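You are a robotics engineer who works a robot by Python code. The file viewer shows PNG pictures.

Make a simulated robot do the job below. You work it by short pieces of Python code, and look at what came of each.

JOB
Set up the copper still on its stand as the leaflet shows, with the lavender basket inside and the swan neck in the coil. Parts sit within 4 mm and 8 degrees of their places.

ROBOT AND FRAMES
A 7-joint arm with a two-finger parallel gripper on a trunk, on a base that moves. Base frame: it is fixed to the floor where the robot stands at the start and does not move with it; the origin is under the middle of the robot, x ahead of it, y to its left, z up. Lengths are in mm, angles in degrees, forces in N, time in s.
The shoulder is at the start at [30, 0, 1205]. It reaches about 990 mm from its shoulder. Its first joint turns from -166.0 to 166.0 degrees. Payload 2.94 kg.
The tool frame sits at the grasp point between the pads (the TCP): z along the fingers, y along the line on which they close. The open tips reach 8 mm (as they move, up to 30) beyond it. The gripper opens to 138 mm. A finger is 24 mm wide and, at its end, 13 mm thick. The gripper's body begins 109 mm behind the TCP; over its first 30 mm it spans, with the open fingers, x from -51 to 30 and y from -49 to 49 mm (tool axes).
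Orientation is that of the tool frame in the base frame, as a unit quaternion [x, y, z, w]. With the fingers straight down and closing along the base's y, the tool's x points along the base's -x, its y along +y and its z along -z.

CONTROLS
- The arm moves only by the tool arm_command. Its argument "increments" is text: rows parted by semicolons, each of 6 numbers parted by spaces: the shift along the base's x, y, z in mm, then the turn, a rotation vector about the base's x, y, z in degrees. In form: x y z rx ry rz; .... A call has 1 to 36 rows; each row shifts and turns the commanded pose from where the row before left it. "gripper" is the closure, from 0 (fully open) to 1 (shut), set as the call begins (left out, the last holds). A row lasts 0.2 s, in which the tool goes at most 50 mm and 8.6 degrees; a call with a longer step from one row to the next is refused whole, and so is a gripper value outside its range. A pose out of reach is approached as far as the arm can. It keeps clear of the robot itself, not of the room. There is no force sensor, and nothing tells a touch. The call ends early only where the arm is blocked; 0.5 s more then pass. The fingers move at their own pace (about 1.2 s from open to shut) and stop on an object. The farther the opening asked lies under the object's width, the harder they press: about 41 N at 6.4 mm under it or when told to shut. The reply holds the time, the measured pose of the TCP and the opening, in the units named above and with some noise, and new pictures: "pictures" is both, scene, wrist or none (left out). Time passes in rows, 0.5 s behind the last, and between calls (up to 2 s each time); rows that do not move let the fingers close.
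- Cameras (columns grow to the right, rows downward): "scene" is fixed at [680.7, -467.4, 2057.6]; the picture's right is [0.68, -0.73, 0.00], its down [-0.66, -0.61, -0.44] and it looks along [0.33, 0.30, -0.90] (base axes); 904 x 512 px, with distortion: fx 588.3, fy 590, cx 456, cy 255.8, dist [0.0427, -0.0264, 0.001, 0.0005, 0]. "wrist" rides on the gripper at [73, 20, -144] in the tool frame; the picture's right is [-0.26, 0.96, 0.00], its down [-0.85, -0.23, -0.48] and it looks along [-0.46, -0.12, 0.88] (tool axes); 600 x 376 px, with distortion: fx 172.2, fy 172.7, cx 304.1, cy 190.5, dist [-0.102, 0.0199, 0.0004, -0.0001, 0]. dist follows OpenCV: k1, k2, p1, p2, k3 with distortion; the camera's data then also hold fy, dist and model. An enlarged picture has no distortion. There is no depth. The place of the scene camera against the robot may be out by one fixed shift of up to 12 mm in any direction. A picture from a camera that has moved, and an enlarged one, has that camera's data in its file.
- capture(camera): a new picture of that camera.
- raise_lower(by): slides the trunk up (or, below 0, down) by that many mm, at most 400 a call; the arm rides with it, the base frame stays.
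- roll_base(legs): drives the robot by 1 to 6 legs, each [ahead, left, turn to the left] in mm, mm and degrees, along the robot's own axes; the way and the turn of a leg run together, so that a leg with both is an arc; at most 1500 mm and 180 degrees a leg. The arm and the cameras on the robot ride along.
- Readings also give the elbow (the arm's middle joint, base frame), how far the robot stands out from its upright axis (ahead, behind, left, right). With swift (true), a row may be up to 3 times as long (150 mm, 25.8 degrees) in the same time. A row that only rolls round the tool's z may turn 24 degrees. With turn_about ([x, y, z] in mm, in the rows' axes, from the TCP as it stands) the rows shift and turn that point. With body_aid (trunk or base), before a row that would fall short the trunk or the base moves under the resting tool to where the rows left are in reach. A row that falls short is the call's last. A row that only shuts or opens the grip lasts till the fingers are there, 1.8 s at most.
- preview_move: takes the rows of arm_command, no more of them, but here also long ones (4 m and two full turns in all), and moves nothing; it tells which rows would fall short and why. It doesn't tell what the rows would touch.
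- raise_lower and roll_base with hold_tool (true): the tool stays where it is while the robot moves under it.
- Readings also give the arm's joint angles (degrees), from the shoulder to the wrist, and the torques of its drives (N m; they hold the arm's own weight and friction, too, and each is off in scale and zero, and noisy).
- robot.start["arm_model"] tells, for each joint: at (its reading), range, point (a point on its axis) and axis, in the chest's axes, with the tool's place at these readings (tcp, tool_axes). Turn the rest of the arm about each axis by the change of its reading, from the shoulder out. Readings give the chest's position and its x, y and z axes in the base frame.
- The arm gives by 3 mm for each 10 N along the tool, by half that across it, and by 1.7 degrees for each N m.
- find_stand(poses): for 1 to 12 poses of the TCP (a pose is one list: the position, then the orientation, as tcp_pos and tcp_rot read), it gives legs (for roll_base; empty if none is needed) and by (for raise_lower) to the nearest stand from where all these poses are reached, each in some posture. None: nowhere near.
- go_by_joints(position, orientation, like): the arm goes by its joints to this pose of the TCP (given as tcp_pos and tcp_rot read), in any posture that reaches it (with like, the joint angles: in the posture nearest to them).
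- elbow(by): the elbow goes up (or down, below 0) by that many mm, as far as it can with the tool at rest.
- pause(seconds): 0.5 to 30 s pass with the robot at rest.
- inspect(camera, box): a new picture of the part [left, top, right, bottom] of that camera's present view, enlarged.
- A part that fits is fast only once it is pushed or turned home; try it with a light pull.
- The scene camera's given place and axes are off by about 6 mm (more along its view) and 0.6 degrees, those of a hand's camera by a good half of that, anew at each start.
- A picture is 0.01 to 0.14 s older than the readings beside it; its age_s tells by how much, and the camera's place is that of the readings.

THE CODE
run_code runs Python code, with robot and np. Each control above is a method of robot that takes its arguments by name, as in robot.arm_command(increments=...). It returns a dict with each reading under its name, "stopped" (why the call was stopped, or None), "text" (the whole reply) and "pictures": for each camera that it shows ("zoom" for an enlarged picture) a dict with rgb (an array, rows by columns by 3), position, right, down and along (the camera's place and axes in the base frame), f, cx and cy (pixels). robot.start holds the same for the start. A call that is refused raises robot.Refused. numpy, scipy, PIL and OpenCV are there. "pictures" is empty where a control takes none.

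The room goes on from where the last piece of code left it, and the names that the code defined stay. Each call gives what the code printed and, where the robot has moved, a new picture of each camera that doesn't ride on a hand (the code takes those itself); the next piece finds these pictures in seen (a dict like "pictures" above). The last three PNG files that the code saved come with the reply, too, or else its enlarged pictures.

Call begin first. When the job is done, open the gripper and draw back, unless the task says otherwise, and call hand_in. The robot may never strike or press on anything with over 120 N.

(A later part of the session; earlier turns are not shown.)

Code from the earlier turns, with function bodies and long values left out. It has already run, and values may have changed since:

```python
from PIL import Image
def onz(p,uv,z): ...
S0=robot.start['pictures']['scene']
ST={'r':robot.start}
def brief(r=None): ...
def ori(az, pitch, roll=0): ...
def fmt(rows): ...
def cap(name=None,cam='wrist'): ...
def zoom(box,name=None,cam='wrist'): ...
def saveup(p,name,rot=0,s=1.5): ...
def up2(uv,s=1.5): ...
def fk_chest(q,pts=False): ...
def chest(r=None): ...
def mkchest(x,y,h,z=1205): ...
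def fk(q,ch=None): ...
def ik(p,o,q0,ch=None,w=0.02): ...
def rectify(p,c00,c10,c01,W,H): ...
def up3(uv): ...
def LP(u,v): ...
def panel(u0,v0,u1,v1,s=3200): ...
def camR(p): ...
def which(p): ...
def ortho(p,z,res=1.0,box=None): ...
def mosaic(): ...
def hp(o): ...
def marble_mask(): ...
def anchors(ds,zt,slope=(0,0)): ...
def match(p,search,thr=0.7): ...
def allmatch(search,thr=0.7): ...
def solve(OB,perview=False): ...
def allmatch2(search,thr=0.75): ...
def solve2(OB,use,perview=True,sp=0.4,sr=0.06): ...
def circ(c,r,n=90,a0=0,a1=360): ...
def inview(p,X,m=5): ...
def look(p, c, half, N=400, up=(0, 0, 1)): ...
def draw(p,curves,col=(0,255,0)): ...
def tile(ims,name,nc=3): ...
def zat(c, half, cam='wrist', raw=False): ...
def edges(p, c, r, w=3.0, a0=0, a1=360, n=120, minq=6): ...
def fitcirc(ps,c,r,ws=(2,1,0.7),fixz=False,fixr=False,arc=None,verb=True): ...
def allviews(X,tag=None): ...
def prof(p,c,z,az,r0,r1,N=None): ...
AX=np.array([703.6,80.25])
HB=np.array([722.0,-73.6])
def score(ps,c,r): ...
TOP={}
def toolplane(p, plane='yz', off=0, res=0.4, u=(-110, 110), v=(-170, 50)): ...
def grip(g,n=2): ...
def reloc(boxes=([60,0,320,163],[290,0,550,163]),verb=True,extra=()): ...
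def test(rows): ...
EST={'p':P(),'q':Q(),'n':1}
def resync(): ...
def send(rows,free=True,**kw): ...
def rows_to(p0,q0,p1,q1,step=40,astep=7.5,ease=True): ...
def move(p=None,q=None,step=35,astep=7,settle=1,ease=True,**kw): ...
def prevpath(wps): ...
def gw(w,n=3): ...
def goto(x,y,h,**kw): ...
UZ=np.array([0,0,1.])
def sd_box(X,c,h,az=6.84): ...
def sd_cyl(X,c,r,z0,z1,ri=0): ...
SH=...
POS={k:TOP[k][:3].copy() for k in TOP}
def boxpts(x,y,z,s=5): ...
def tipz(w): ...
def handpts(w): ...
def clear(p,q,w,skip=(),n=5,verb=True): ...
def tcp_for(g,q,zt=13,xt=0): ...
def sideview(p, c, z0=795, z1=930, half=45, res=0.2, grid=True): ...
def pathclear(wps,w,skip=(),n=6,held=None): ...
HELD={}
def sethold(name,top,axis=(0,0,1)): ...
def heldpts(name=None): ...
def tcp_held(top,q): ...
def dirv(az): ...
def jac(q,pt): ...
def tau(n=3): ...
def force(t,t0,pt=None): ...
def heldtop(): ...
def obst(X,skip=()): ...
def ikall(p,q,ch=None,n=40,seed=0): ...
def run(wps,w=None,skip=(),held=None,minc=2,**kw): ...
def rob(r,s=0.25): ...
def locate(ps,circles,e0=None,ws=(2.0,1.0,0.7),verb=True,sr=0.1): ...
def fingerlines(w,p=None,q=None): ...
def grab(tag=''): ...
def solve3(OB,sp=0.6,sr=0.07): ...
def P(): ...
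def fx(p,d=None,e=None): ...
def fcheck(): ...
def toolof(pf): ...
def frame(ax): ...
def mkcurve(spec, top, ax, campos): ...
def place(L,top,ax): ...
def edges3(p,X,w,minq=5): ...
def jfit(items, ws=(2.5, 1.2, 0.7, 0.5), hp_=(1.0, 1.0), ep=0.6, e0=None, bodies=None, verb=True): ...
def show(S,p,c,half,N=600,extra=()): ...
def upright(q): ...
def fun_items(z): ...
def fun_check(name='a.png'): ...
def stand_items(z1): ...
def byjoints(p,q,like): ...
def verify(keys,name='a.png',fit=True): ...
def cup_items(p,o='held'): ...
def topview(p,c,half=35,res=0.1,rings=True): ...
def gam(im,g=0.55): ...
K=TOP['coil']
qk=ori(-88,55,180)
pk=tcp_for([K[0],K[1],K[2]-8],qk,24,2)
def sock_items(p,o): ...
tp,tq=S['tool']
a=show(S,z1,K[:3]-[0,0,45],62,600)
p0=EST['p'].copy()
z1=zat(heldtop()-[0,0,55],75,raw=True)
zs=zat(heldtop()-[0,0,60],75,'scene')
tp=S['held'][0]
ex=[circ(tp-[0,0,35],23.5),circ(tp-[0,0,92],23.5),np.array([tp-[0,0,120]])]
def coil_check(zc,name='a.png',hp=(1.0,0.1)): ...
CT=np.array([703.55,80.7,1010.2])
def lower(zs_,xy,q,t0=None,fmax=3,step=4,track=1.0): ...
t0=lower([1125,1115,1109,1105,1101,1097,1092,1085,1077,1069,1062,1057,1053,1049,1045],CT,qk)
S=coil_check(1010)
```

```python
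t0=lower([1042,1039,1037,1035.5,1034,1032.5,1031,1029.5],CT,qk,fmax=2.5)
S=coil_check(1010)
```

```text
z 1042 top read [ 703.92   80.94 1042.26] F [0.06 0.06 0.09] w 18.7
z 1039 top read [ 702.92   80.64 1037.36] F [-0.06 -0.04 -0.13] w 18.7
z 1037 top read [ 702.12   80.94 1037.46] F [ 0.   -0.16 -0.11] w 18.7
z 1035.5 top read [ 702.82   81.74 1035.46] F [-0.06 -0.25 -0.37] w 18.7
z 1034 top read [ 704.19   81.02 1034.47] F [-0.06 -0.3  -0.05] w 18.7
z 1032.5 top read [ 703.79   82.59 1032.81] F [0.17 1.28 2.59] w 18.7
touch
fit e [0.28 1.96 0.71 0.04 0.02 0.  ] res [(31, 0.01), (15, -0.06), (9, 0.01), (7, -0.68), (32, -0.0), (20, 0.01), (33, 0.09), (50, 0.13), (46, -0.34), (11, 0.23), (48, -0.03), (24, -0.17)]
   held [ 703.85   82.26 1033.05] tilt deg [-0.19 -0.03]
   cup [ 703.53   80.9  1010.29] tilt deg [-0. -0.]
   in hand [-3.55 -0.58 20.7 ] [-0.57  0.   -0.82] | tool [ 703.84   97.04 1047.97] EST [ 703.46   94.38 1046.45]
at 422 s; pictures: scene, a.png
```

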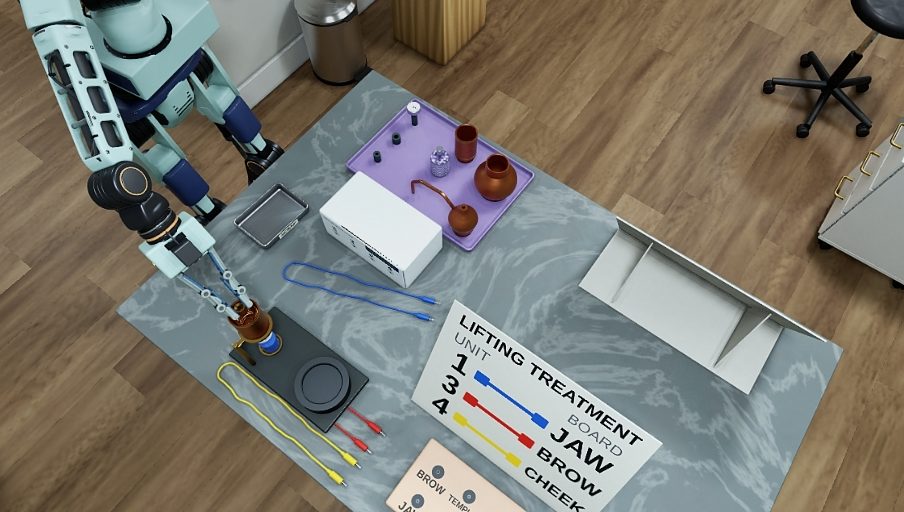

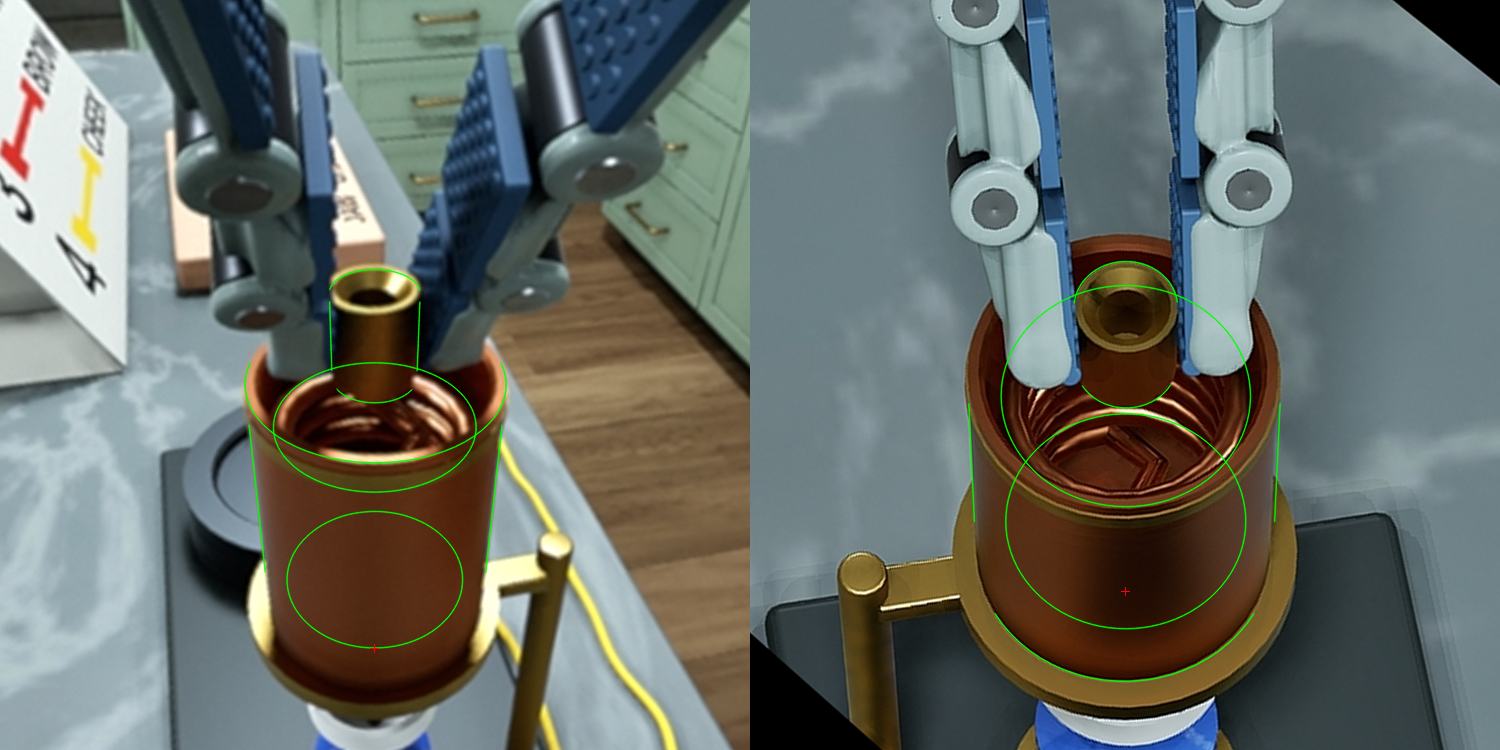

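```python
xy=np.array([703.6,79.4])
move(tcp_held([*xy,1036],qk),qk,step=3,ease=False,free=False)
t0=lower([1034,1032.6,1031.4],xy,qk,fmax=1.0)
S=coil_check(1010)
```

```text
z 1034 top read [ 704.29   80.52 1033.27] F [-0.03  0.03  0.06] w 18.7
z 1032.6 top read [ 704.29   80.32 1032.87] F [0.07 0.21 0.79] w 18.7
z 1031.4 top read [ 704.22   80.5  1032.79] F [-0.12  0.3   2.66] w 18.7
touch
fit e [0.36 2.07 0.78 0.03 0.04 0.  ] res [(31, -0.33), (16, -0.1), (9, -0.09), (4, -0.24), (32, 0.0), (20, 0.03), (33, 0.0), (50, 0.13), (36, -0.66), (11, 0.24), (48, -0.02), (24, -0.17)]
   held [ 703.6    80.62 1033.15] tilt deg [-0.18 -0.02]
   cup [ 703.54   80.91 1010.31] tilt deg [-0.01 -0.01]
   in hand [-3.48 -0.43 19.67] [-0.57  0.   -0.82] | tool [ 703.49   94.76 1047.27] EST [ 703.51   93.08 1045.35]
at 427 s; pictures: scene, a.png
```

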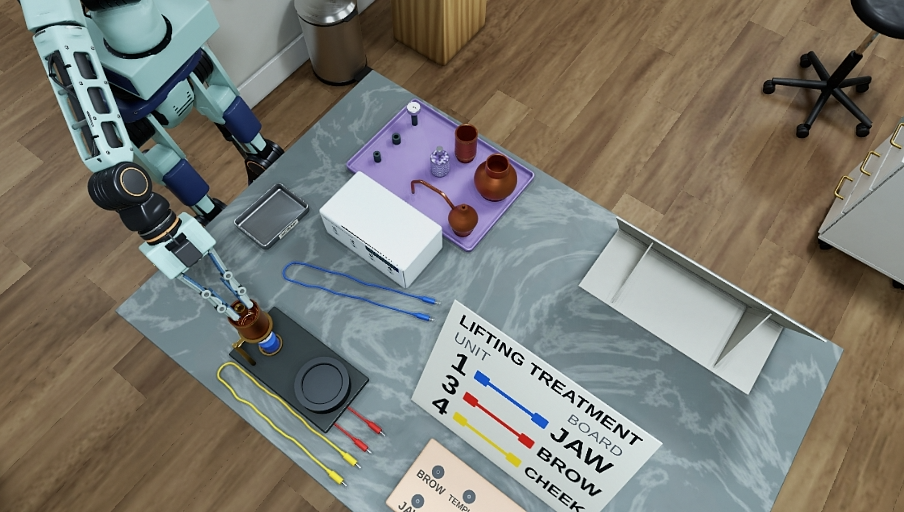

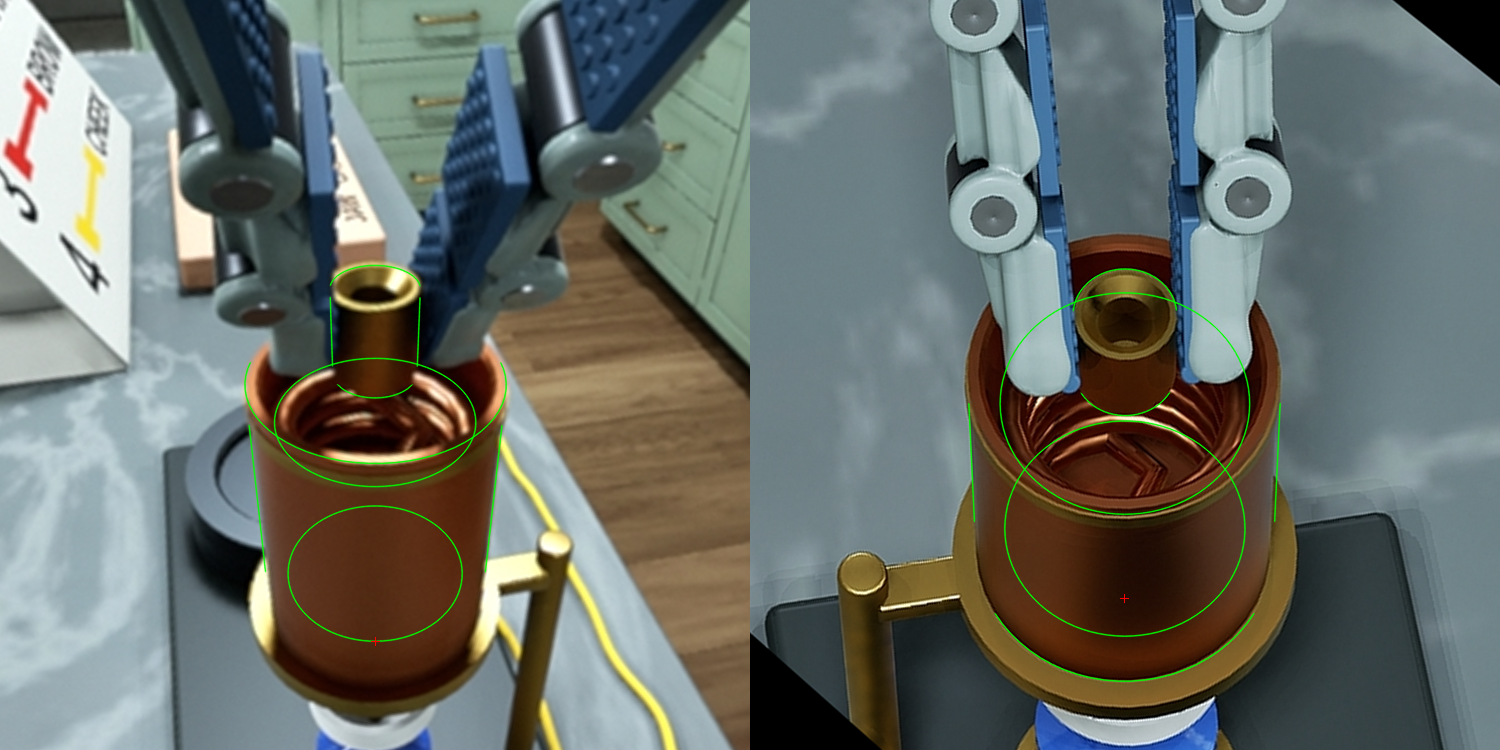

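```python
gw(23,3); gw(31,3); HELD.clear(); POS['coil']=np.array([703.6,80.6,1033.1])
run([(EST['p']+[0,8,50],qk),(np.array([850,280,1200.]),ori(-88,55,180))],31,step=15)
zs=zat([*AX,1010],60,'scene')
S=jfit([(zs,'k',('c',9.5,0,None)),(zs,'k',('c',9.5,-22,(-60,60))),(zs,'k',('s',9.5,-2,9.5,-20,1)),(zs,'k',('s',9.5,-2,9.5,-20,-1))],bodies={'k':(POS['coil'],UZ,1,0.5)},ws=(1.5,.8,.5))
Image.fromarray(show(S,zs,[*AX,1000],50,600)).save('a.png')
Sf=fx(S0)
NL,FL=onz(Sf,(117,312),798.7),onz(Sf,(373,69),798.7);print(NL,FL)
def edgey(x): return NL[1]+(x-NL[0])*(FL[1]-NL[1])/(FL[0]-NL[0])
for x in (750,850,1250,1300): print(x,edgey(x),edgey(x)+300)
PT=TOP['pot']
for bx in (1200,1280):
  ch=mkchest(bx,edgey(bx)+305,-83)
  for th in (45,50,55):
    q=ori(-83,th,180);p=tcp_for([PT[0],PT[1],902],q,23,2);s,e=ik(p,q,[0,50,0,60,0,20,0],ch);print(bx,th,s,round(e,1),clear(p,q,68,['pot'],verb=False)[:2])
for bx in (800,880):
  ch=mkchest(bx,edgey(bx)+305,-83)
  for az in (-115,-125):
   for th in (50,55):
    q=ori(az,th,180);p=tcp_for([*HB,938],q,23,2);s,e=ik(p,q,[0,50,0,60,0,20,0],ch);print(bx,az,th,s,round(e,1),clear(p,q,68,['pot'],verb=False)[:2])
```

```text
path [(5.6, 'fing', 'coil'), (11.8, 'fing', 'cup'), (80.0, 'fing', 'post'), (86.3, 'fing', 'ring'), (272.8, 'fing', 'box')]
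t 434.5 stop None tcp [850.8, 279.1, 1202.4] rot [0.661, 0.688, -0.208, 0.216] w 31.1 
  q [32.2, -1.6, -1.9, 120.7, 24.2, 30.1, -39.1] base [951.2, 792.1, -75.0] chest z 1205.0 elbow [949.3, 743.0, 1569.1] 
  tau [0.73, -10.32, 0.01, -10.08, 0.28, -0.6, -0.13]
fit e [0. 0. 0. 0. 0. 0.] res [(69, -0.03), (18, -0.04), (16, 0.04), (17, -0.02)]
   k [ 703.42   80.72 1033.06] tilt deg [-0.04  0.09]
[518.69 394.26 798.7 ] [1409.93  507.98  798.7 ]
750 423.7745107156038 723.7745107156038
850 436.53474383138916 736.5347438313892
1250 487.5756762945307 787.5756762945307
1300 493.95579285242343 793.9557928524234
1200 45 [-9.17 58.02 -5.96 84.33  5.46 -6.94  2.4 ] 0.0 [(54.7, 'fing', 'column'), (62.5, 'fing', 'head')]
1200 50 [-8.67 58.25 -5.75 79.82  3.26  2.29  4.2 ] 0.0 [(59.7, 'fing', 'column'), (62.7, 'fing', 'head')]
1200 55 [-7.61 59.17 -4.64 74.35  1.32 11.73  5.28] 0.0 [(62.9, 'fing', 'head'), (64.2, 'fing', 'column')]
1280 45 [ 5.35 57.78  3.45 84.63 -3.21 -7.27 -1.36] 0.0 [(54.7, 'fing', 'column'), (62.5, 'fing', 'head')]
1280 50 [ 5.07 58.01  3.35 80.13 -1.93  1.98 -2.41] 0.0 [(59.7, 'fing', 'column'), (62.7, 'fing', 'head')]
1280 55 [ 4.46 58.96  2.71 74.67 -0.79 11.45 -3.06] 0.0 [(62.9, 'fing', 'head'), (64.2, 'fing', 'column')]
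800 -115 50 [ -8.17  60.68 -26.62  73.5    8.88  13.61  25.76] 0.0 [(15.7, 'body', 'cup'), (24.5, 'body', 'coil')]
800 -115 55 [ -3.54  60.73 -21.3   67.72   4.88  21.97  25.96] 0.0 [(25.6, 'body', 'cup'), (32.2, 'body', 'coil')]
800 -125 50 [-13.78  65.27 -34.75  68.04   7.17  21.66  42.05] 0.0 [(27.8, 'body', 'cup'), (35.7, 'body', 'coil')]
800 -125 55 [ -8.15  64.42 -27.87  62.54   3.61  28.78  40.64] 0.0 [(33.6, 'body', 'cup'), (42.2, 'body', 'coil')]
880 -115 50 [  3.86  61.51 -19.5   68.48   6.95  13.98  18.21] 0.0 [(15.7, 'body', 'cup'), (24.5, 'body', 'coil')]
880 -115 55 [  7.27  62.63 -15.61  61.85   4.2   23.27  18.18] 0.0 [(25.6, 'body', 'cup'), (32.2, 'body', 'coil')]
880 -125 50 [ -3.14  65.66 -29.61  63.9    6.68  20.64  34.44] 0.0 [(27.8, 'body', 'cup'), (35.7, 'body', 'coil')]
880 -125 55 [  1.91  65.87 -23.37  57.38   3.39  28.9   33.24] 0.0 [(33.6, 'body', 'cup'), (42.2, 'body', 'coil')]
at 435 s; pictures: scene, a.png
```

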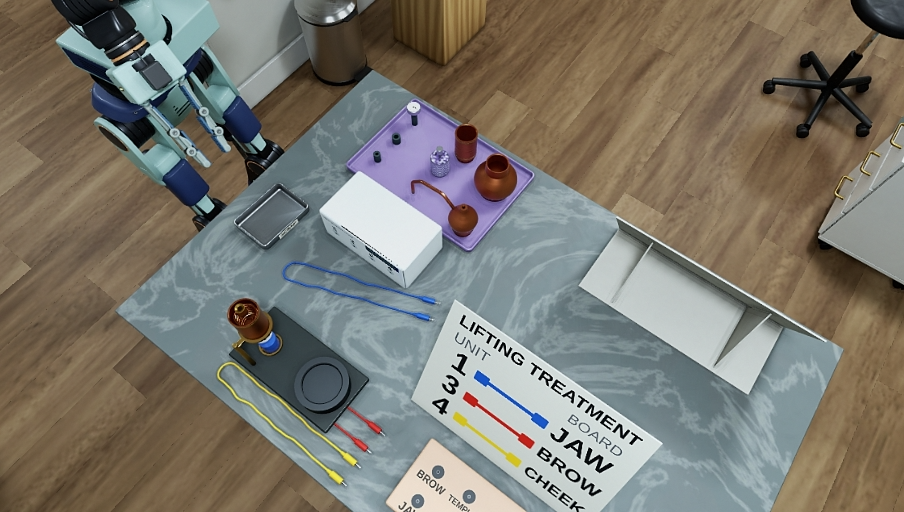

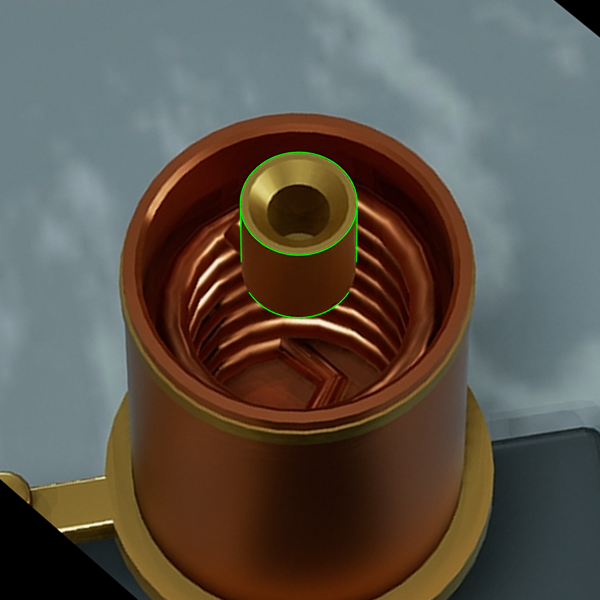

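```python
POS['coil']=S['k'][0].copy()
r=goto(1200,795,-83); brief()
qp=ori(-83,52,180); pp=tcp_for([PT[0],PT[1],905],qp,23,2)
gw(70)
run([(pp+[0,60,200],qp),(pp+[0,0,45],qp)],70,step=25,settle=3)
z1=zat(PT[:3]-[0,0,50],80,raw=True); zs=zat(PT[:3]-[0,0,50],80,'scene')
def neck_items(p,o,r=28,h=20): return [(p,o,('c',r,0,(100,260))),(p,o,('s',r,-2,r,-h,1)),(p,o,('s',r,-2,r,-h,-1))]
S=jfit(neck_items(z1,'k')+neck_items(zs,'k'),bodies={'k':(PT[:3],UZ,0.7,0.05)},ws=(2.5,1.2,.6,.5),ep=1.2)
print('tool',S['tool'][0],'EST',EST['p'],'read',P())
c=S['k'][0]; ex=[circ(c-[0,0,24],28),circ(c-[0,0,66],52),circ([c[0],c[1],802],40)]
tile([show(S,z1,c-[0,0,50],72,650,ex),show(S,zs,c-[0,0,50],72,650,ex)],'a.png',2)
```

```text
t 438.5 stop None tcp [1026.5, 303.3, 1202.9] rot [0.709, 0.639, -0.222, 0.199] w 31.1 
  q [32.2, -1.4, -2.0, 120.5, 24.3, 30.2, -39.1] base [1199.1, 798.0, -83.2] chest z 1204.5 elbow [1188.6, 742.6, 1566.9] 
  tau [0.76, -10.49, 0.22, -10.05, 0.2, -0.72, -0.1]
path [(28.4, 'fing', 'pot'), (87.6, 'fing', 'head'), (91.9, 'fing', 'column'), (126.5, 'fing', 'trayrim'), (137.6, 'fing', 'basket'), (225.6, 'fing', 'box')]
t 446.6 stop None tcp [1345.7, 11.3, 971.2] rot [0.627, 0.707, -0.218, 0.245] w 70.6 
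  q [-6.9, 54.4, -3.1, 76.4, -6.1, 11.2, 11.4] base [1199.1, 798.0, -83.2] chest z 1204.5 elbow [1276.8, 463.5, 1386.0] 
  tau [0.65, -24.75, -0.11, -9.19, -0.08, -0.94, -0.1]
fit e [-0.55  1.4  -0.17  0.02  0.   -0.01] res [(32, 0.0), (16, 0.12), (14, -0.12), (29, 0.01), (18, 0.0), (3, -0.0)]
   k [1347.87   -1.03  912.16] tilt deg [0. 0.]
tool [1345.42   12.42  969.73] EST [1346.17   11.24  969.62] read [1345.67   10.97  970.15]
at 447 s; pictures: scene, a.png
```

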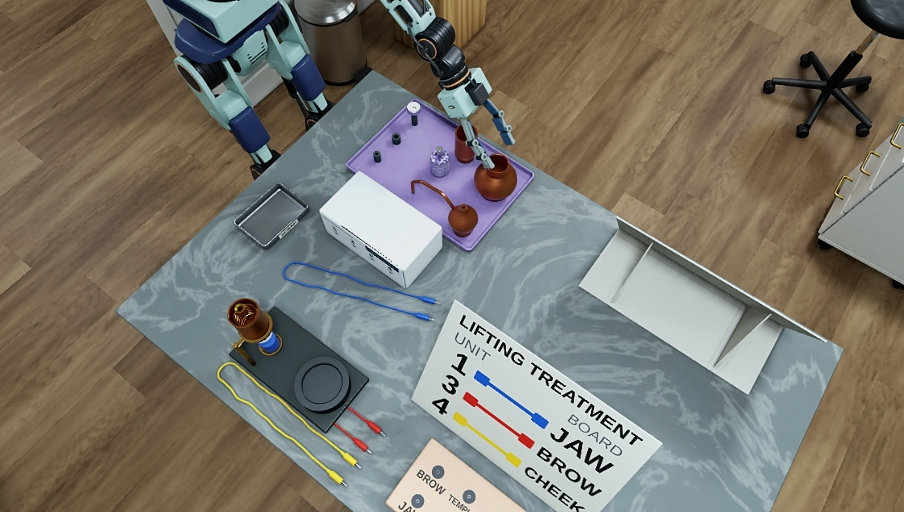

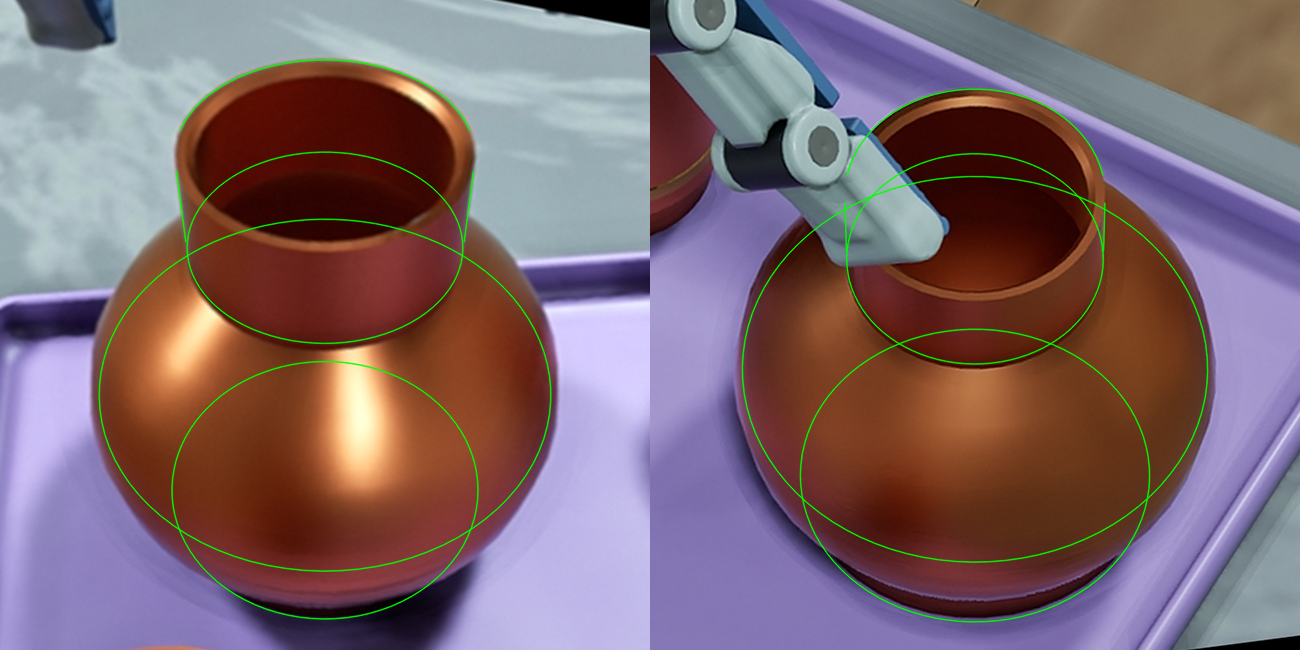

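```python
pp=tcp_for([PT[0],PT[1],903.5],qp,22,1.5)+[0.4,-0.6,0]
move(pp,qp,step=10,settle=3)
z1=zat(PT[:3]-[0,0,50],80,raw=True)
S=jfit(neck_items(z1,tuple(PT[:3]),h=4)+[(z1,tuple(PT[:3]),('c',28,-25,(-60,60)))],ws=(2.5,1.2,.6,.5),ep=1.2)
tp,tq=S['tool']; print('top in tool',tq.inv().apply(PT[:3]-tp),'planned',qp.inv().apply(PT[:3]-pp))
gw(60,2); t0=tau(); gw(47,4); print(ST['r']['width'],force(tau(),t0))
HELD.update(name='pot',top=tq.inv().apply(PT[:3]-tp),ax=tq.inv().apply(UZ)); HELD['top'][1]=-0.3
p0=EST['p'].copy(); move(p0+[0,0,10],qp,step=3,ease=False,free=False); print(force(tau(),t0))
SH['pot']=[(28,0,-25),(36,-25,-30),(43,-30,-38),(49,-38,-48),(54,-48,-85),(48,-85,-97),(40,-97,-109)]
run([(p0+[0,0,40],qp),(p0+[0,0,200],qp)],step=20,settle=2)
z1=zat(heldtop()-[0,0,50],80,raw=True)
S=jfit(neck_items(z1,'held',h=4)+[(z1,'held',('c',28,-25,(-60,60)))],ws=(1.5,.8,.5),hp_=(0.5,0.3)); c=S['held'][0]
Image.fromarray(show(S,z1,c-[0,0,50],72,650,[circ(c-[0,0,62],53.7),circ(c-[0,0,109],39.5)])).save('a.png')
```

```text
fit e [ 0.42  0.12 -0.65  0.01 -0.    0.01] res [(10, 0.06), (6, 0.08), (6, -0.03), (22, 0.04)]
top in tool [-3.05  0.41 13.72] planned [-3.26 -0.32 14.86]
55.6 [0.19 0.15 0.12]
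[ 0.06 -0.63 -4.25]
t 458.7 stop None tcp [1346.2, 10.8, 1123.4] rot [0.627, 0.708, -0.216, 0.242] w 55.6 
  q [-5.4, 42.5, -0.8, 71.2, -5.2, 28.6, 8.6] base [1199.1, 798.0, -83.2] chest z 1205.0 elbow [1260.3, 505.6, 1447.7] 
  tau [0.66, -26.34, -0.12, -12.38, -0.17, -1.6, -0.03]
fit e [ 0.  0.  0. -0. -0. -0.] res [(29, 0.2), (4, 0.32), (6, 0.07), (23, 0.17)]
   held [1347.31   -1.15 1113.47] tilt deg [-0.06 -0.17]
   in hand [-3.31  0.45 13.57] [-0.62 -0.   -0.79] | tool [1345.55    9.66 1122.16] EST [1346.86   10.38 1121.71]
at 459 s; pictures: scene, a.png
```

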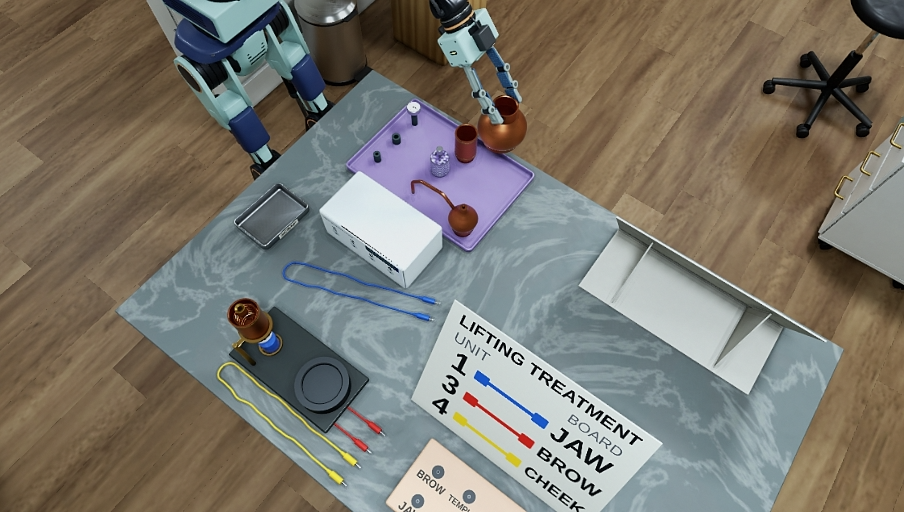

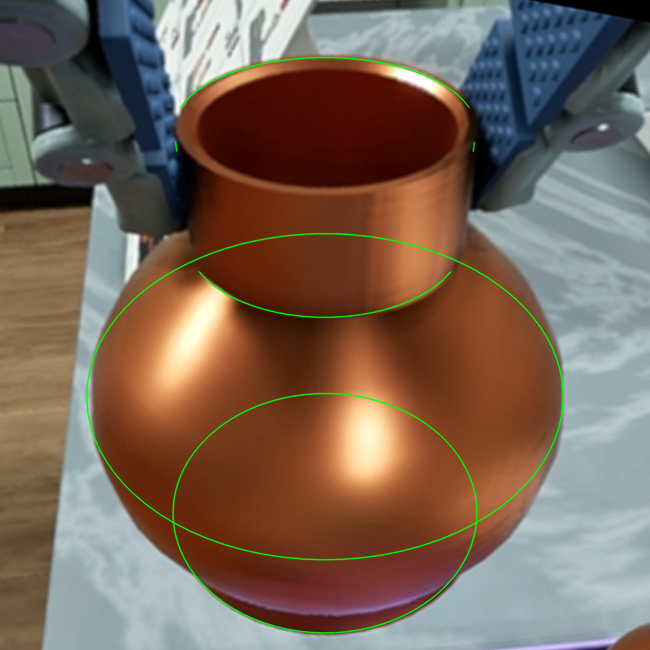

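```python
HELD['top'],HELD['ax']=S['local']
run([(np.array([1270,200,1190.]),qp)],56,['pot'],heldpts(),step=20)
r=goto(850,748,-83); brief()
qp2=upright(ori(-125,52,180))
run([(tcp_held([820,-10,1170],qp2),qp2),(tcp_held([*HB,1150],qp2),qp2),(tcp_held([*HB,990],qp2),qp2),(tcp_held([*HB,966],qp2),qp2)],56,['pot'],heldpts(),step=18,settle=2)
def pot_check(zc,name='a.png',hp=(0.7,0.3),extra=True):
    z1=zat([*HB,zc],95,raw=True); zs=zat([*HB,zc],85,'scene')
    it=neck_items(z1,'held',h=4)+[(z1,'held',('c',28,-25,(-60,60))),(zs,'held',('c',28,0,(110,250))),(zs,'held',('c',28,-25,(-40,40))),(z1,(*HB,846.3),('c',56,0,(-70,70)))]
    if extra: it+=[(z1,'held',('c',39.7,-109,(-35,35)))]
    S=jfit(it,ws=(2,1,.6,.5),hp_=hp,ep=1.0); c,a_=S['held']
    ex=[circ(c-62*a_,53.7),circ([*HB,846.3],42.75)]
    print('foot',c-109*a_,'hob',HB)
    tile([show(S,z1,[*HB,zc],85,700,ex),show(S,zs,[*HB,zc],75,700,ex)],name,2); return S
S=pot_check(900)
```

```text
path [(120.3, 'held', 'column'), (135.8, 'held', 'basket'), (141.2, 'held', 'head'), (196.7, 'held', 'box'), (199.5, 'held', 'trayrim'), (209.5, 'held', 'tray')]
t 461.7 stop None tcp [1270.0, 201.2, 1189.7] rot [0.628, 0.708, -0.216, 0.242] w 55.6 
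  q [2.2, 8.2, 2.4, 112.9, -0.9, 20.9, 0.5] base [1199.1, 798.0, -83.2] chest z 1205.0 elbow [1213.4, 683.1, 1555.0] 
  tau [0.5, -15.44, -0.01, -12.43, -0.11, -1.56, -0.05]
t 465.8 stop None tcp [920.7, 149.5, 1189.2] rot [0.626, 0.709, -0.216, 0.242] w 55.6 
  q [2.2, 8.3, 2.4, 112.8, -0.8, 21.0, 0.5] base [846.7, 745.8, -83.1] chest z 1204.6 elbow [863.3, 633.3, 1556.9] 
  tau [0.5, -15.79, 0.3, -11.98, -0.12, -1.53, -0.03]
path [(10.7, 'held', 'hob'), (41.0, 'body', 'cup'), (41.3, 'held', 'plate'), (47.3, 'body', 'coil'), (49.3, 'fing', 'cup'), (55.4, 'fing', 'coil')]
t 475.1 stop None tcp [728.4, -64.4, 974.4] rot [0.838, 0.437, -0.289, 0.15] w 55.6 
  q [-0.1, 62.2, -19.2, 62.2, -12.1, 26.1, 47.0] base [846.6, 745.8, -83.1] chest z 1204.6 elbow [881.9, 383.3, 1343.2] 
  tau [0.84, -29.23, -2.56, -11.11, -0.5, -1.06, -0.13]
fit e [ 0.21  0.62 -0.08  0.01  0.   -0.  ] res [(30, 0.25), 0, (3, -0.37), (23, 0.01), (27, 0.07), (15, 0.17), (18, -0.01), (11, 0.01)]
   held [721.43 -72.7  965.24] tilt deg [0.04 0.2 ]
   in hand [-2.93 -0.19 13.18] [-0.61 -0.   -0.79] | tool [727.59 -64.26 973.8 ] EST [728.03 -64.44 974.39]
foot [721.36 -73.09 856.24] hob [722.  -73.6]
at 475 s; pictures: scene, a.png
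```

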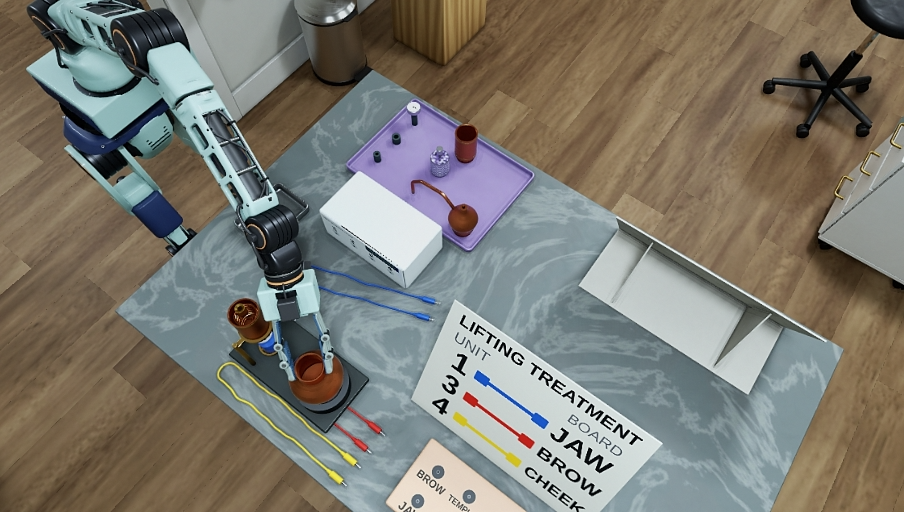

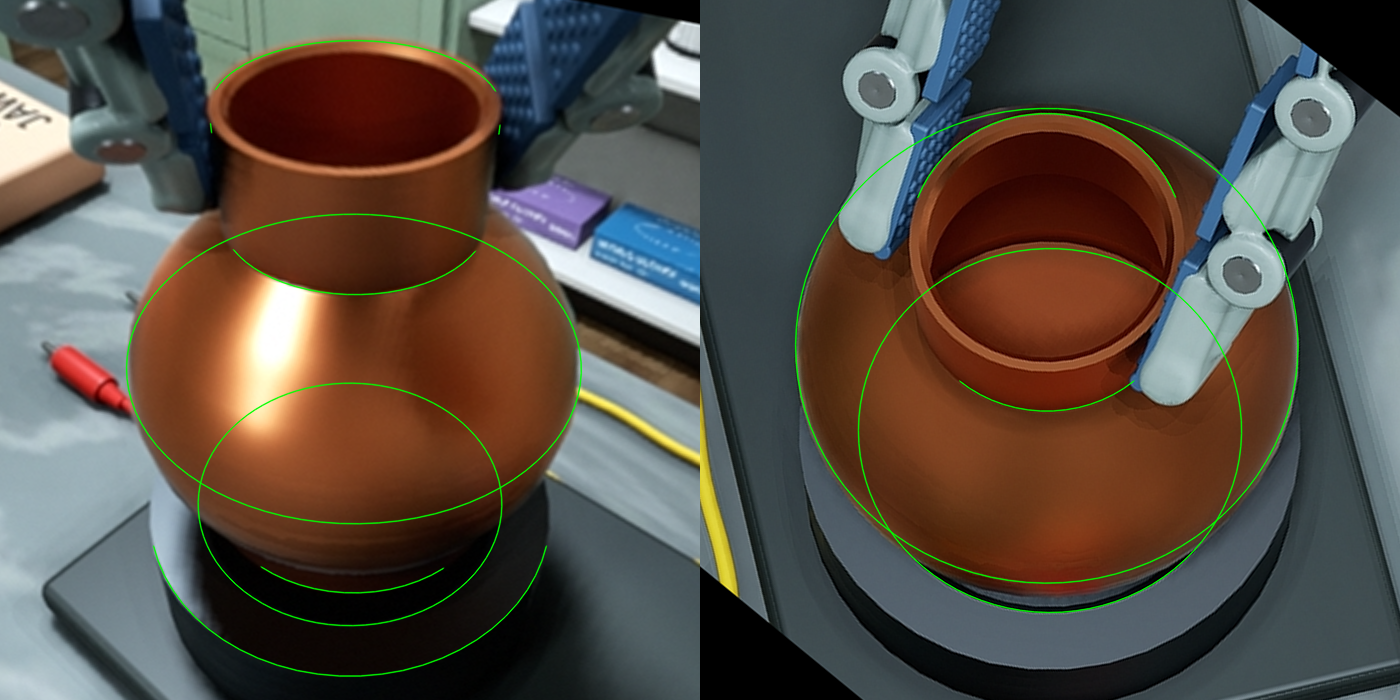

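```python
HELD['top']=S['local'][0]; xy=HB+[0.1,-0.2]
t0=lower([961,957.5,955,953,951.3,949.8,948.3,946.8,945.3,943.8],xy,qp2,fmax=4.0)
S=pot_check(890,extra=False)
```

```text
z 961 top read [722.43 -73.36 962.07] F [-0.1  -0.08 -0.2 ] w 55.6
z 957.5 top read [722.73 -74.26 958.97] F [ 0.03  0.07 -0.08] w 55.6
z 955 top read [722.93 -74.26 956.87] F [-0.12 -0.06  0.05] w 55.6
z 953 top read [722.93 -74.36 954.77] F [ 0.11 -0.2   0.05] w 55.6
z 951.3 top read [722.53 -72.96 953.17] F [0.01 0.19 0.34] w 55.6
z 949.8 top read [721.93 -72.96 950.97] F [0.02 0.06 0.11] w 55.6
z 948.3 top read [721.93 -73.66 950.77] F [-0.01 -0.07 -0.2 ] w 55.6
z 946.8 top read [721.23 -73.66 949.37] F [0.08 0.06 0.19] w 55.6
z 945.3 top read [722.59 -73.3  947.43] F [0.02 0.28 2.72] w 55.6
z 943.8 top read [722.88 -72.98 947.53] F [-0.52 -0.13  6.32] w 55.6
touch
fit e [-0.18  0.4  -0.66  0.03  0.01 -0.01] res [(31, 0.25), 0, (5, -0.59), (22, 0.02), (27, 0.01), (15, 0.16), (16, -0.01)]
   held [722.02 -73.71 947.98] tilt deg [0.1 0.3]
   in hand [-2.9  -0.28 13.3 ] [-0.61 -0.   -0.79] | tool [728.27 -65.26 956.64] EST [728.26 -65.38 952.38]
foot [721.82 -74.28 838.99] hob [722.  -73.6]
at 487 s; pictures: scene, a.png
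```

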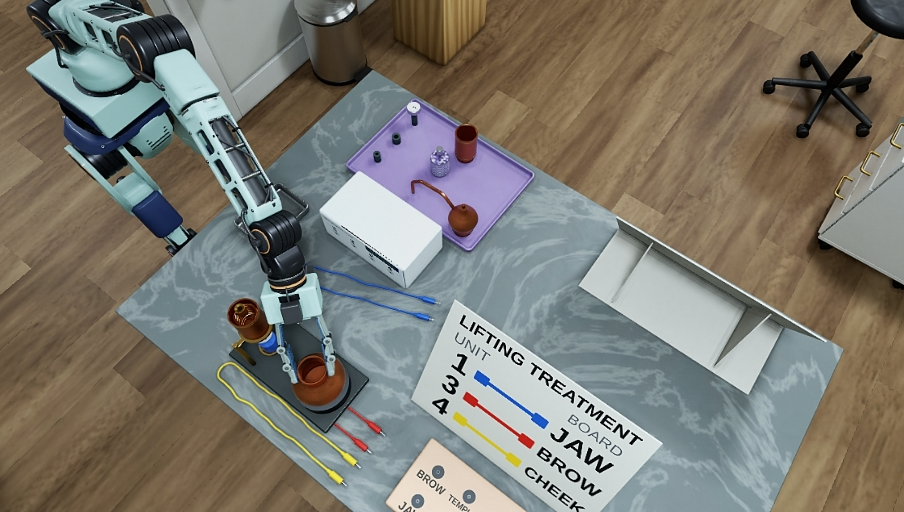

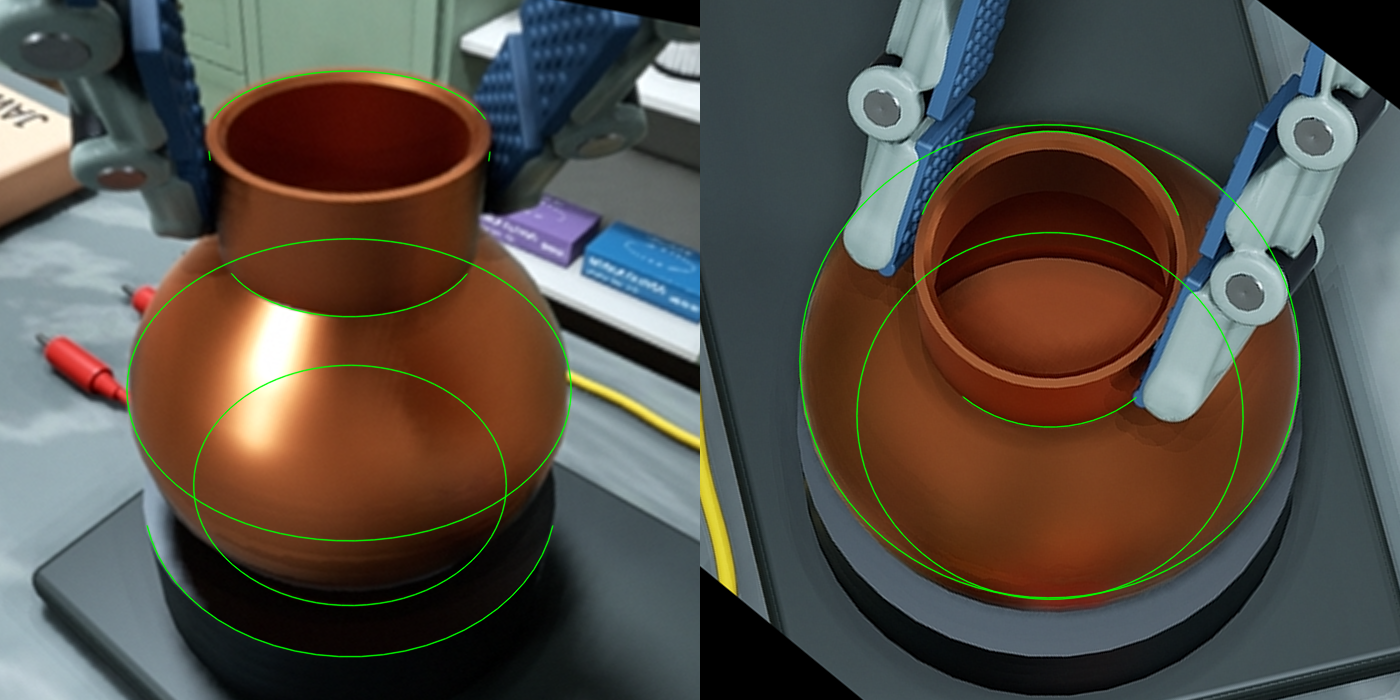

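```python
gw(59,3); gw(70,3); HELD.clear(); POS['pot']=np.array([722.0,-73.7,948.0])
move(EST['p']+[0,0,45],qp2,step=8)
run([(EST['p']+[0,0,130],qp2),(np.array([900,180,1200.]),ori(-90,55,180))],70,step=25)
zs=zat([*HB,920],70,'scene')
S=jfit([(zs,'k',('c',28,0,(70,290))),(zs,'k',('c',28,-25,(-60,60)))],bodies={'k':(POS['pot'],UZ,0.5,0.1)},ws=(1.2,.8,.5)); POS['pot']=S['k'][0].copy()
a=show(S,zs,[*HB,920],62,450)
r=goto(1200,795,-83); brief()
CL=TOP['column']; ql=ori(-83,55,180); pl=tcp_for([CL[0],CL[1],876],ql,17,-1)
run([(pl+[0,0,200],ql),(pl+[0,0,60],ql)],70,step=25,settle=3)
pathclear([(pl,ql)],70)
z1=zat(CL[:3]-[0,0,45],70,raw=True); zs=zat(CL[:3]-[0,0,45],65,'scene')
def col_items(p,o,z0=-12,z1_=-70): return [(p,o,('c',27.5,0,(100,260))),(p,o,('s',27.5,z0,27.5,z1_,1)),(p,o,('s',27.5,z0,27.5,z1_,-1))]
S=jfit(col_items(z1,'k')+col_items(zs,'k'),bodies={'k':(CL[:3],UZ,0.7,0.05)},ws=(2,1.2,.6,.5),ep=1.2)
print('tool',S['tool'][0],'EST',EST['p'],'read',P())
c=S['k'][0]; ex=[circ(c-[0,0,82],27.5),circ([c[0],c[1],802.5],24)]
tile([show(S,z1,c-[0,0,45],62,600,ex),show(S,zs,c-[0,0,45],62,600,ex),a],'a.png',3)
```

```text
path [(41.9, 'fing', 'pot'), (62.9, 'fing', 'cup'), (69.3, 'fing', 'coil'), (71.2, 'body', 'coil'), (110.6, 'fing', 'board'), (188.3, 'fing', 'ring')]
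t 497.4 stop None tcp [899.4, 182.2, 1203.3] rot [0.676, 0.673, -0.214, 0.213] w 70.0 
  q [-4.0, 3.8, -3.8, 114.9, -9.1, 26.9, 14.4] base [846.6, 745.8, -83.1] chest z 1204.6 elbow [863.4, 658.8, 1562.8] 
  tau [0.59, -11.67, 0.34, -10.57, -0.04, -0.82, -0.14]
fit e [0. 0. 0. 0. 0. 0.] res [(44, 0.06), (22, 0.14)]
   k [721.96 -73.88 948.01] tilt deg [0.   0.01]
t 501.6 stop None tcp [1248.2, 231.3, 1201.2] rot [0.676, 0.673, -0.213, 0.212] w 70.0 
  q [-4.0, 3.8, -3.8, 114.7, -9.0, 26.9, 14.3] base [1197.9, 793.1, -82.9] chest z 1204.5 elbow [1207.6, 707.5, 1561.9] 
  tau [0.48, -12.23, 0.03, -10.09, -0.13, -0.85, -0.08]
path [(22.9, 'fing', 'column'), (36.4, 'fing', 'basket'), (106.1, 'fing', 'trayrim'), (116.1, 'fing', 'tray'), (185.6, 'fing', 'head'), (242.6, 'fing', 'therm')]
t 506.6 stop None tcp [1368.3, 131.5, 951.4] rot [0.631, 0.715, -0.2, 0.224] w 70.0 
  q [-18.4, 44.4, -10.5, 101.2, -14.6, 0.7, 27.3] base [1198.0, 793.1, -82.9] chest z 1204.5 elbow [1313.2, 511.1, 1441.1] 
  tau [0.8, -20.47, -0.66, -8.0, -0.11, -0.74, -0.11]
path [(6.7, 'fing', 'column'), (9.7, 'fing', 'basket'), (46.1, 'fing', 'trayrim'), (56.1, 'fing', 'tray')]
fit e [-0.17 -0.28 -1.5   0.01 -0.   -0.  ] res [(32, 0.0), (58, -0.01), (56, 0.0), (28, -0.06), (51, -0.06), (14, 0.39)]
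   k [1371.14  119.65  897.56] tilt deg [-0.    0.01]
tool [1370.06  128.27  947.21] EST [1369.3   130.96  949.68] read [1368.27  131.17  950.35]
at 507 s; pictures: scene, a.png
```

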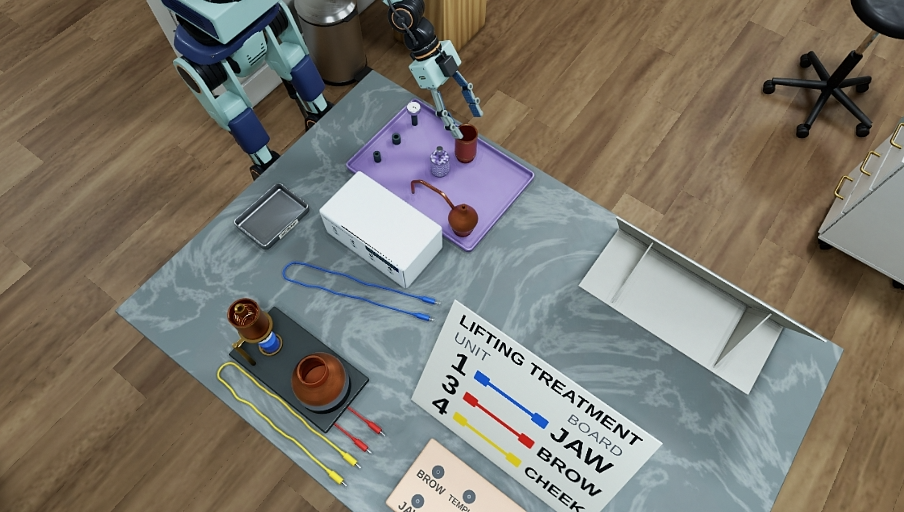

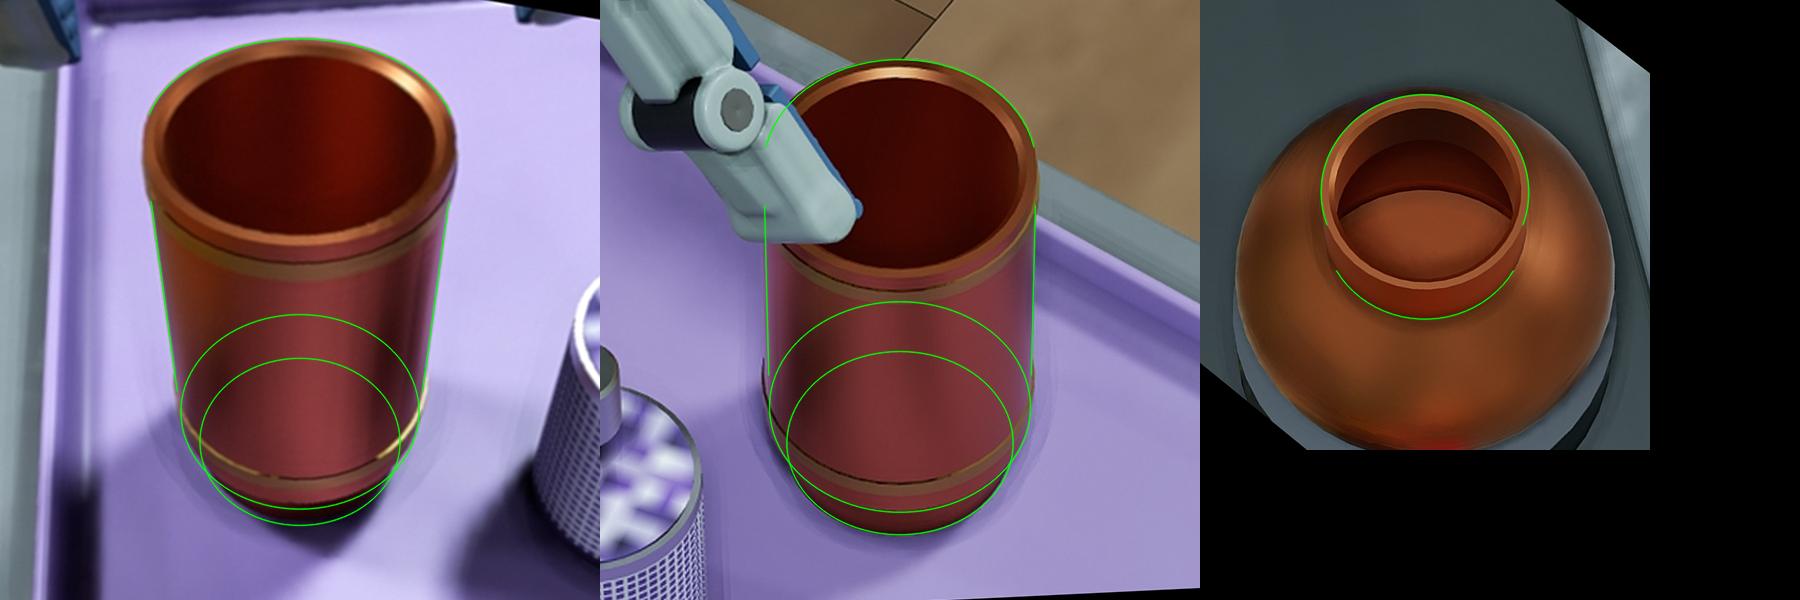

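```python
def col_items(p,o,z0=-12,z1_=-68): return [(p,o,('c',28,0,(100,260))),(p,o,('s',28,z0,28,z1_,1)),(p,o,('s',28,z0,28,z1_,-1))]
S=jfit(col_items(z1,'k')+col_items(zs,'k'),bodies={'k':(CL[:3],UZ,0.7,0.05)},ws=(2,1.2,.6,.5),ep=1.2); print('tool',S['tool'][0],'EST',EST['p'])
CL=S['k'][0].copy(); pl=tcp_for([CL[0],CL[1],876],ql,17,-1)
move(pl+[0,0,20],ql,step=14); move(pl,ql,step=8,settle=3)
z1=zat(CL[:3]-[0,0,45],70,raw=True)
S=jfit(col_items(z1,tuple(CL),-45),ws=(2.5,1.2,.6,.5),ep=1.0)
tp,tq=S['tool']; print('top in tool',tq.inv().apply(CL[:3]-tp),'planned',ql.inv().apply(CL[:3]-pl))
gw(60,2); t0=tau(); gw(48,4); print(ST['r']['width'],force(tau(),t0))
HELD.update(name='column',top=tq.inv().apply(CL[:3]-tp),ax=tq.inv().apply(UZ)); HELD['top'][1]=-0.3
p0=EST['p'].copy(); move(p0+[0,0,10],ql,step=3,ease=False,free=False); print(force(tau(),t0))
SH['column']=[(28.5,0,-80),(24,-80,-95)]
run([(p0+[0,0,40],ql),(p0+[0,0,200],ql),(np.array([1270,200,1190.]),ql)],step=22)
r=goto(850,748,-83); brief()
PO=POS['pot']; ql2=upright(ori(-125,55,180))
run([(tcp_held([820,-10,1190],ql2),ql2),(tcp_held([*PO[:2],1150],ql2),ql2),(tcp_held([*PO[:2],1075],ql2),ql2),(tcp_held([*PO[:2],1053],ql2),ql2)],56,['column'],heldpts(),step=18,settle=2)
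def col_check(zc,name='a.png',hp=(0.7,0.3)):
    z1=zat([*HB,zc],85,raw=True); zs=zat([*HB,zc],75,'scene')
    it=col_items(z1,'held',-45)+col_items(zs,'held',-45)+[(z1,tuple(PO),('c',28,-25,(-60,60))),(z1,tuple(PO),('s',28,-3,28,-22,1)),(z1,tuple(PO),('s',28,-3,28,-22,-1)),(z1,(*HB,846.3),('c',56,0,(-70,70)))]
    S=jfit(it,ws=(2,1,.6,.5),hp_=hp,ep=1.0); c,a_=S['held']
    ex=[circ(c-80*a_,28,a0=0,a1=360),circ(c-95*a_,23.5),circ(PO,28)]
    print('foot',c-95*a_,'pot',PO)
    tile([show(S,z1,[*HB,zc],75,700,ex),show(S,zs,[*HB,zc],60,700,ex)],name,2); return S
S=col_check(990)
```

```text
fit e [-0.4   2.42  0.19  0.03  0.   -0.01] res [(32, 0.0), (56, -0.0), (56, -0.01), (28, 0.0), (48, 0.12), (27, -0.26)]
   k [1370.86  119.85  897.03] tilt deg [0. 0.]
tool [1369.82  131.    948.86] EST [1369.3   130.96  949.68]
fit e [-0.38  1.26 -1.15  0.04  0.   -0.01] res [(26, 0.01), (23, 0.08), (23, 0.0)]
top in tool [-14.93  -0.69  -1.36] planned [-13.06  -0.    -0.22]
55.9 [-0.19 -0.31 -0.06]
[-0.02 -0.11 -1.7 ]
t 521.9 stop None tcp [1270.6, 200.0, 1191.7] rot [0.634, 0.713, -0.2, 0.223] w 55.9 
  q [4.3, 9.3, 4.9, 109.9, -2.7, 26.0, 2.6] base [1198.0, 793.1, -82.9] chest z 1204.6 elbow [1207.5, 674.2, 1554.8] 
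  tau [0.41, -14.49, 0.1, -11.22, -0.09, -1.08, -0.07]
t 525.9 stop None tcp [920.0, 154.5, 1190.6] rot [0.633, 0.714, -0.2, 0.223] w 55.9 
  q [4.3, 9.3, 4.9, 109.9, -2.6, 26.0, 2.6] base [850.2, 749.1, -83.1] chest z 1205.5 elbow [857.4, 627.4, 1556.9] 
  tau [0.8, -14.94, 0.24, -11.03, -0.13, -1.15, -0.05]
path [(10.0, 'held', 'pot'), (63.9, 'fing', 'pot'), (79.7, 'fing', 'cup'), (85.9, 'fing', 'coil'), (95.3, 'body', 'coil'), (97.8, 'held', 'cup')]
t 534.2 stop None tcp [729.3, -65.0, 1045.7] rot [0.846, 0.441, -0.265, 0.138] w 55.9 
  q [4.0, 58.2, -12.9, 54.5, -12.4, 39.0, 41.6] base [850.1, 749.1, -83.1] chest z 1205.5 elbow [862.1, 398.8, 1366.7] 
  tau [0.89, -27.82, -1.33, -11.07, -0.42, -0.8, -0.11]
fit e [-0.41  0.68  0.35  0.03  0.06 -0.01] res [(28, 0.03), (20, -0.1), (23, -0.02), (31, -0.01), (6, 0.03), (15, 0.0), (23, 0.02), (7, 0.16), (15, 0.42), (1, 0.66)]
   held [ 722.31  -75.29 1053.95] tilt deg [ 0.27 -0.23]
   in hand [-14.73  -0.1   -1.64] [-0.57  0.   -0.82] | tool [ 728.74  -66.17 1044.19] EST [ 728.86  -64.78 1043.61]
foot [721.86 -74.91 958.95] pot [721.96 -73.88 948.01]
at 534 s; pictures: scene, a.png
```

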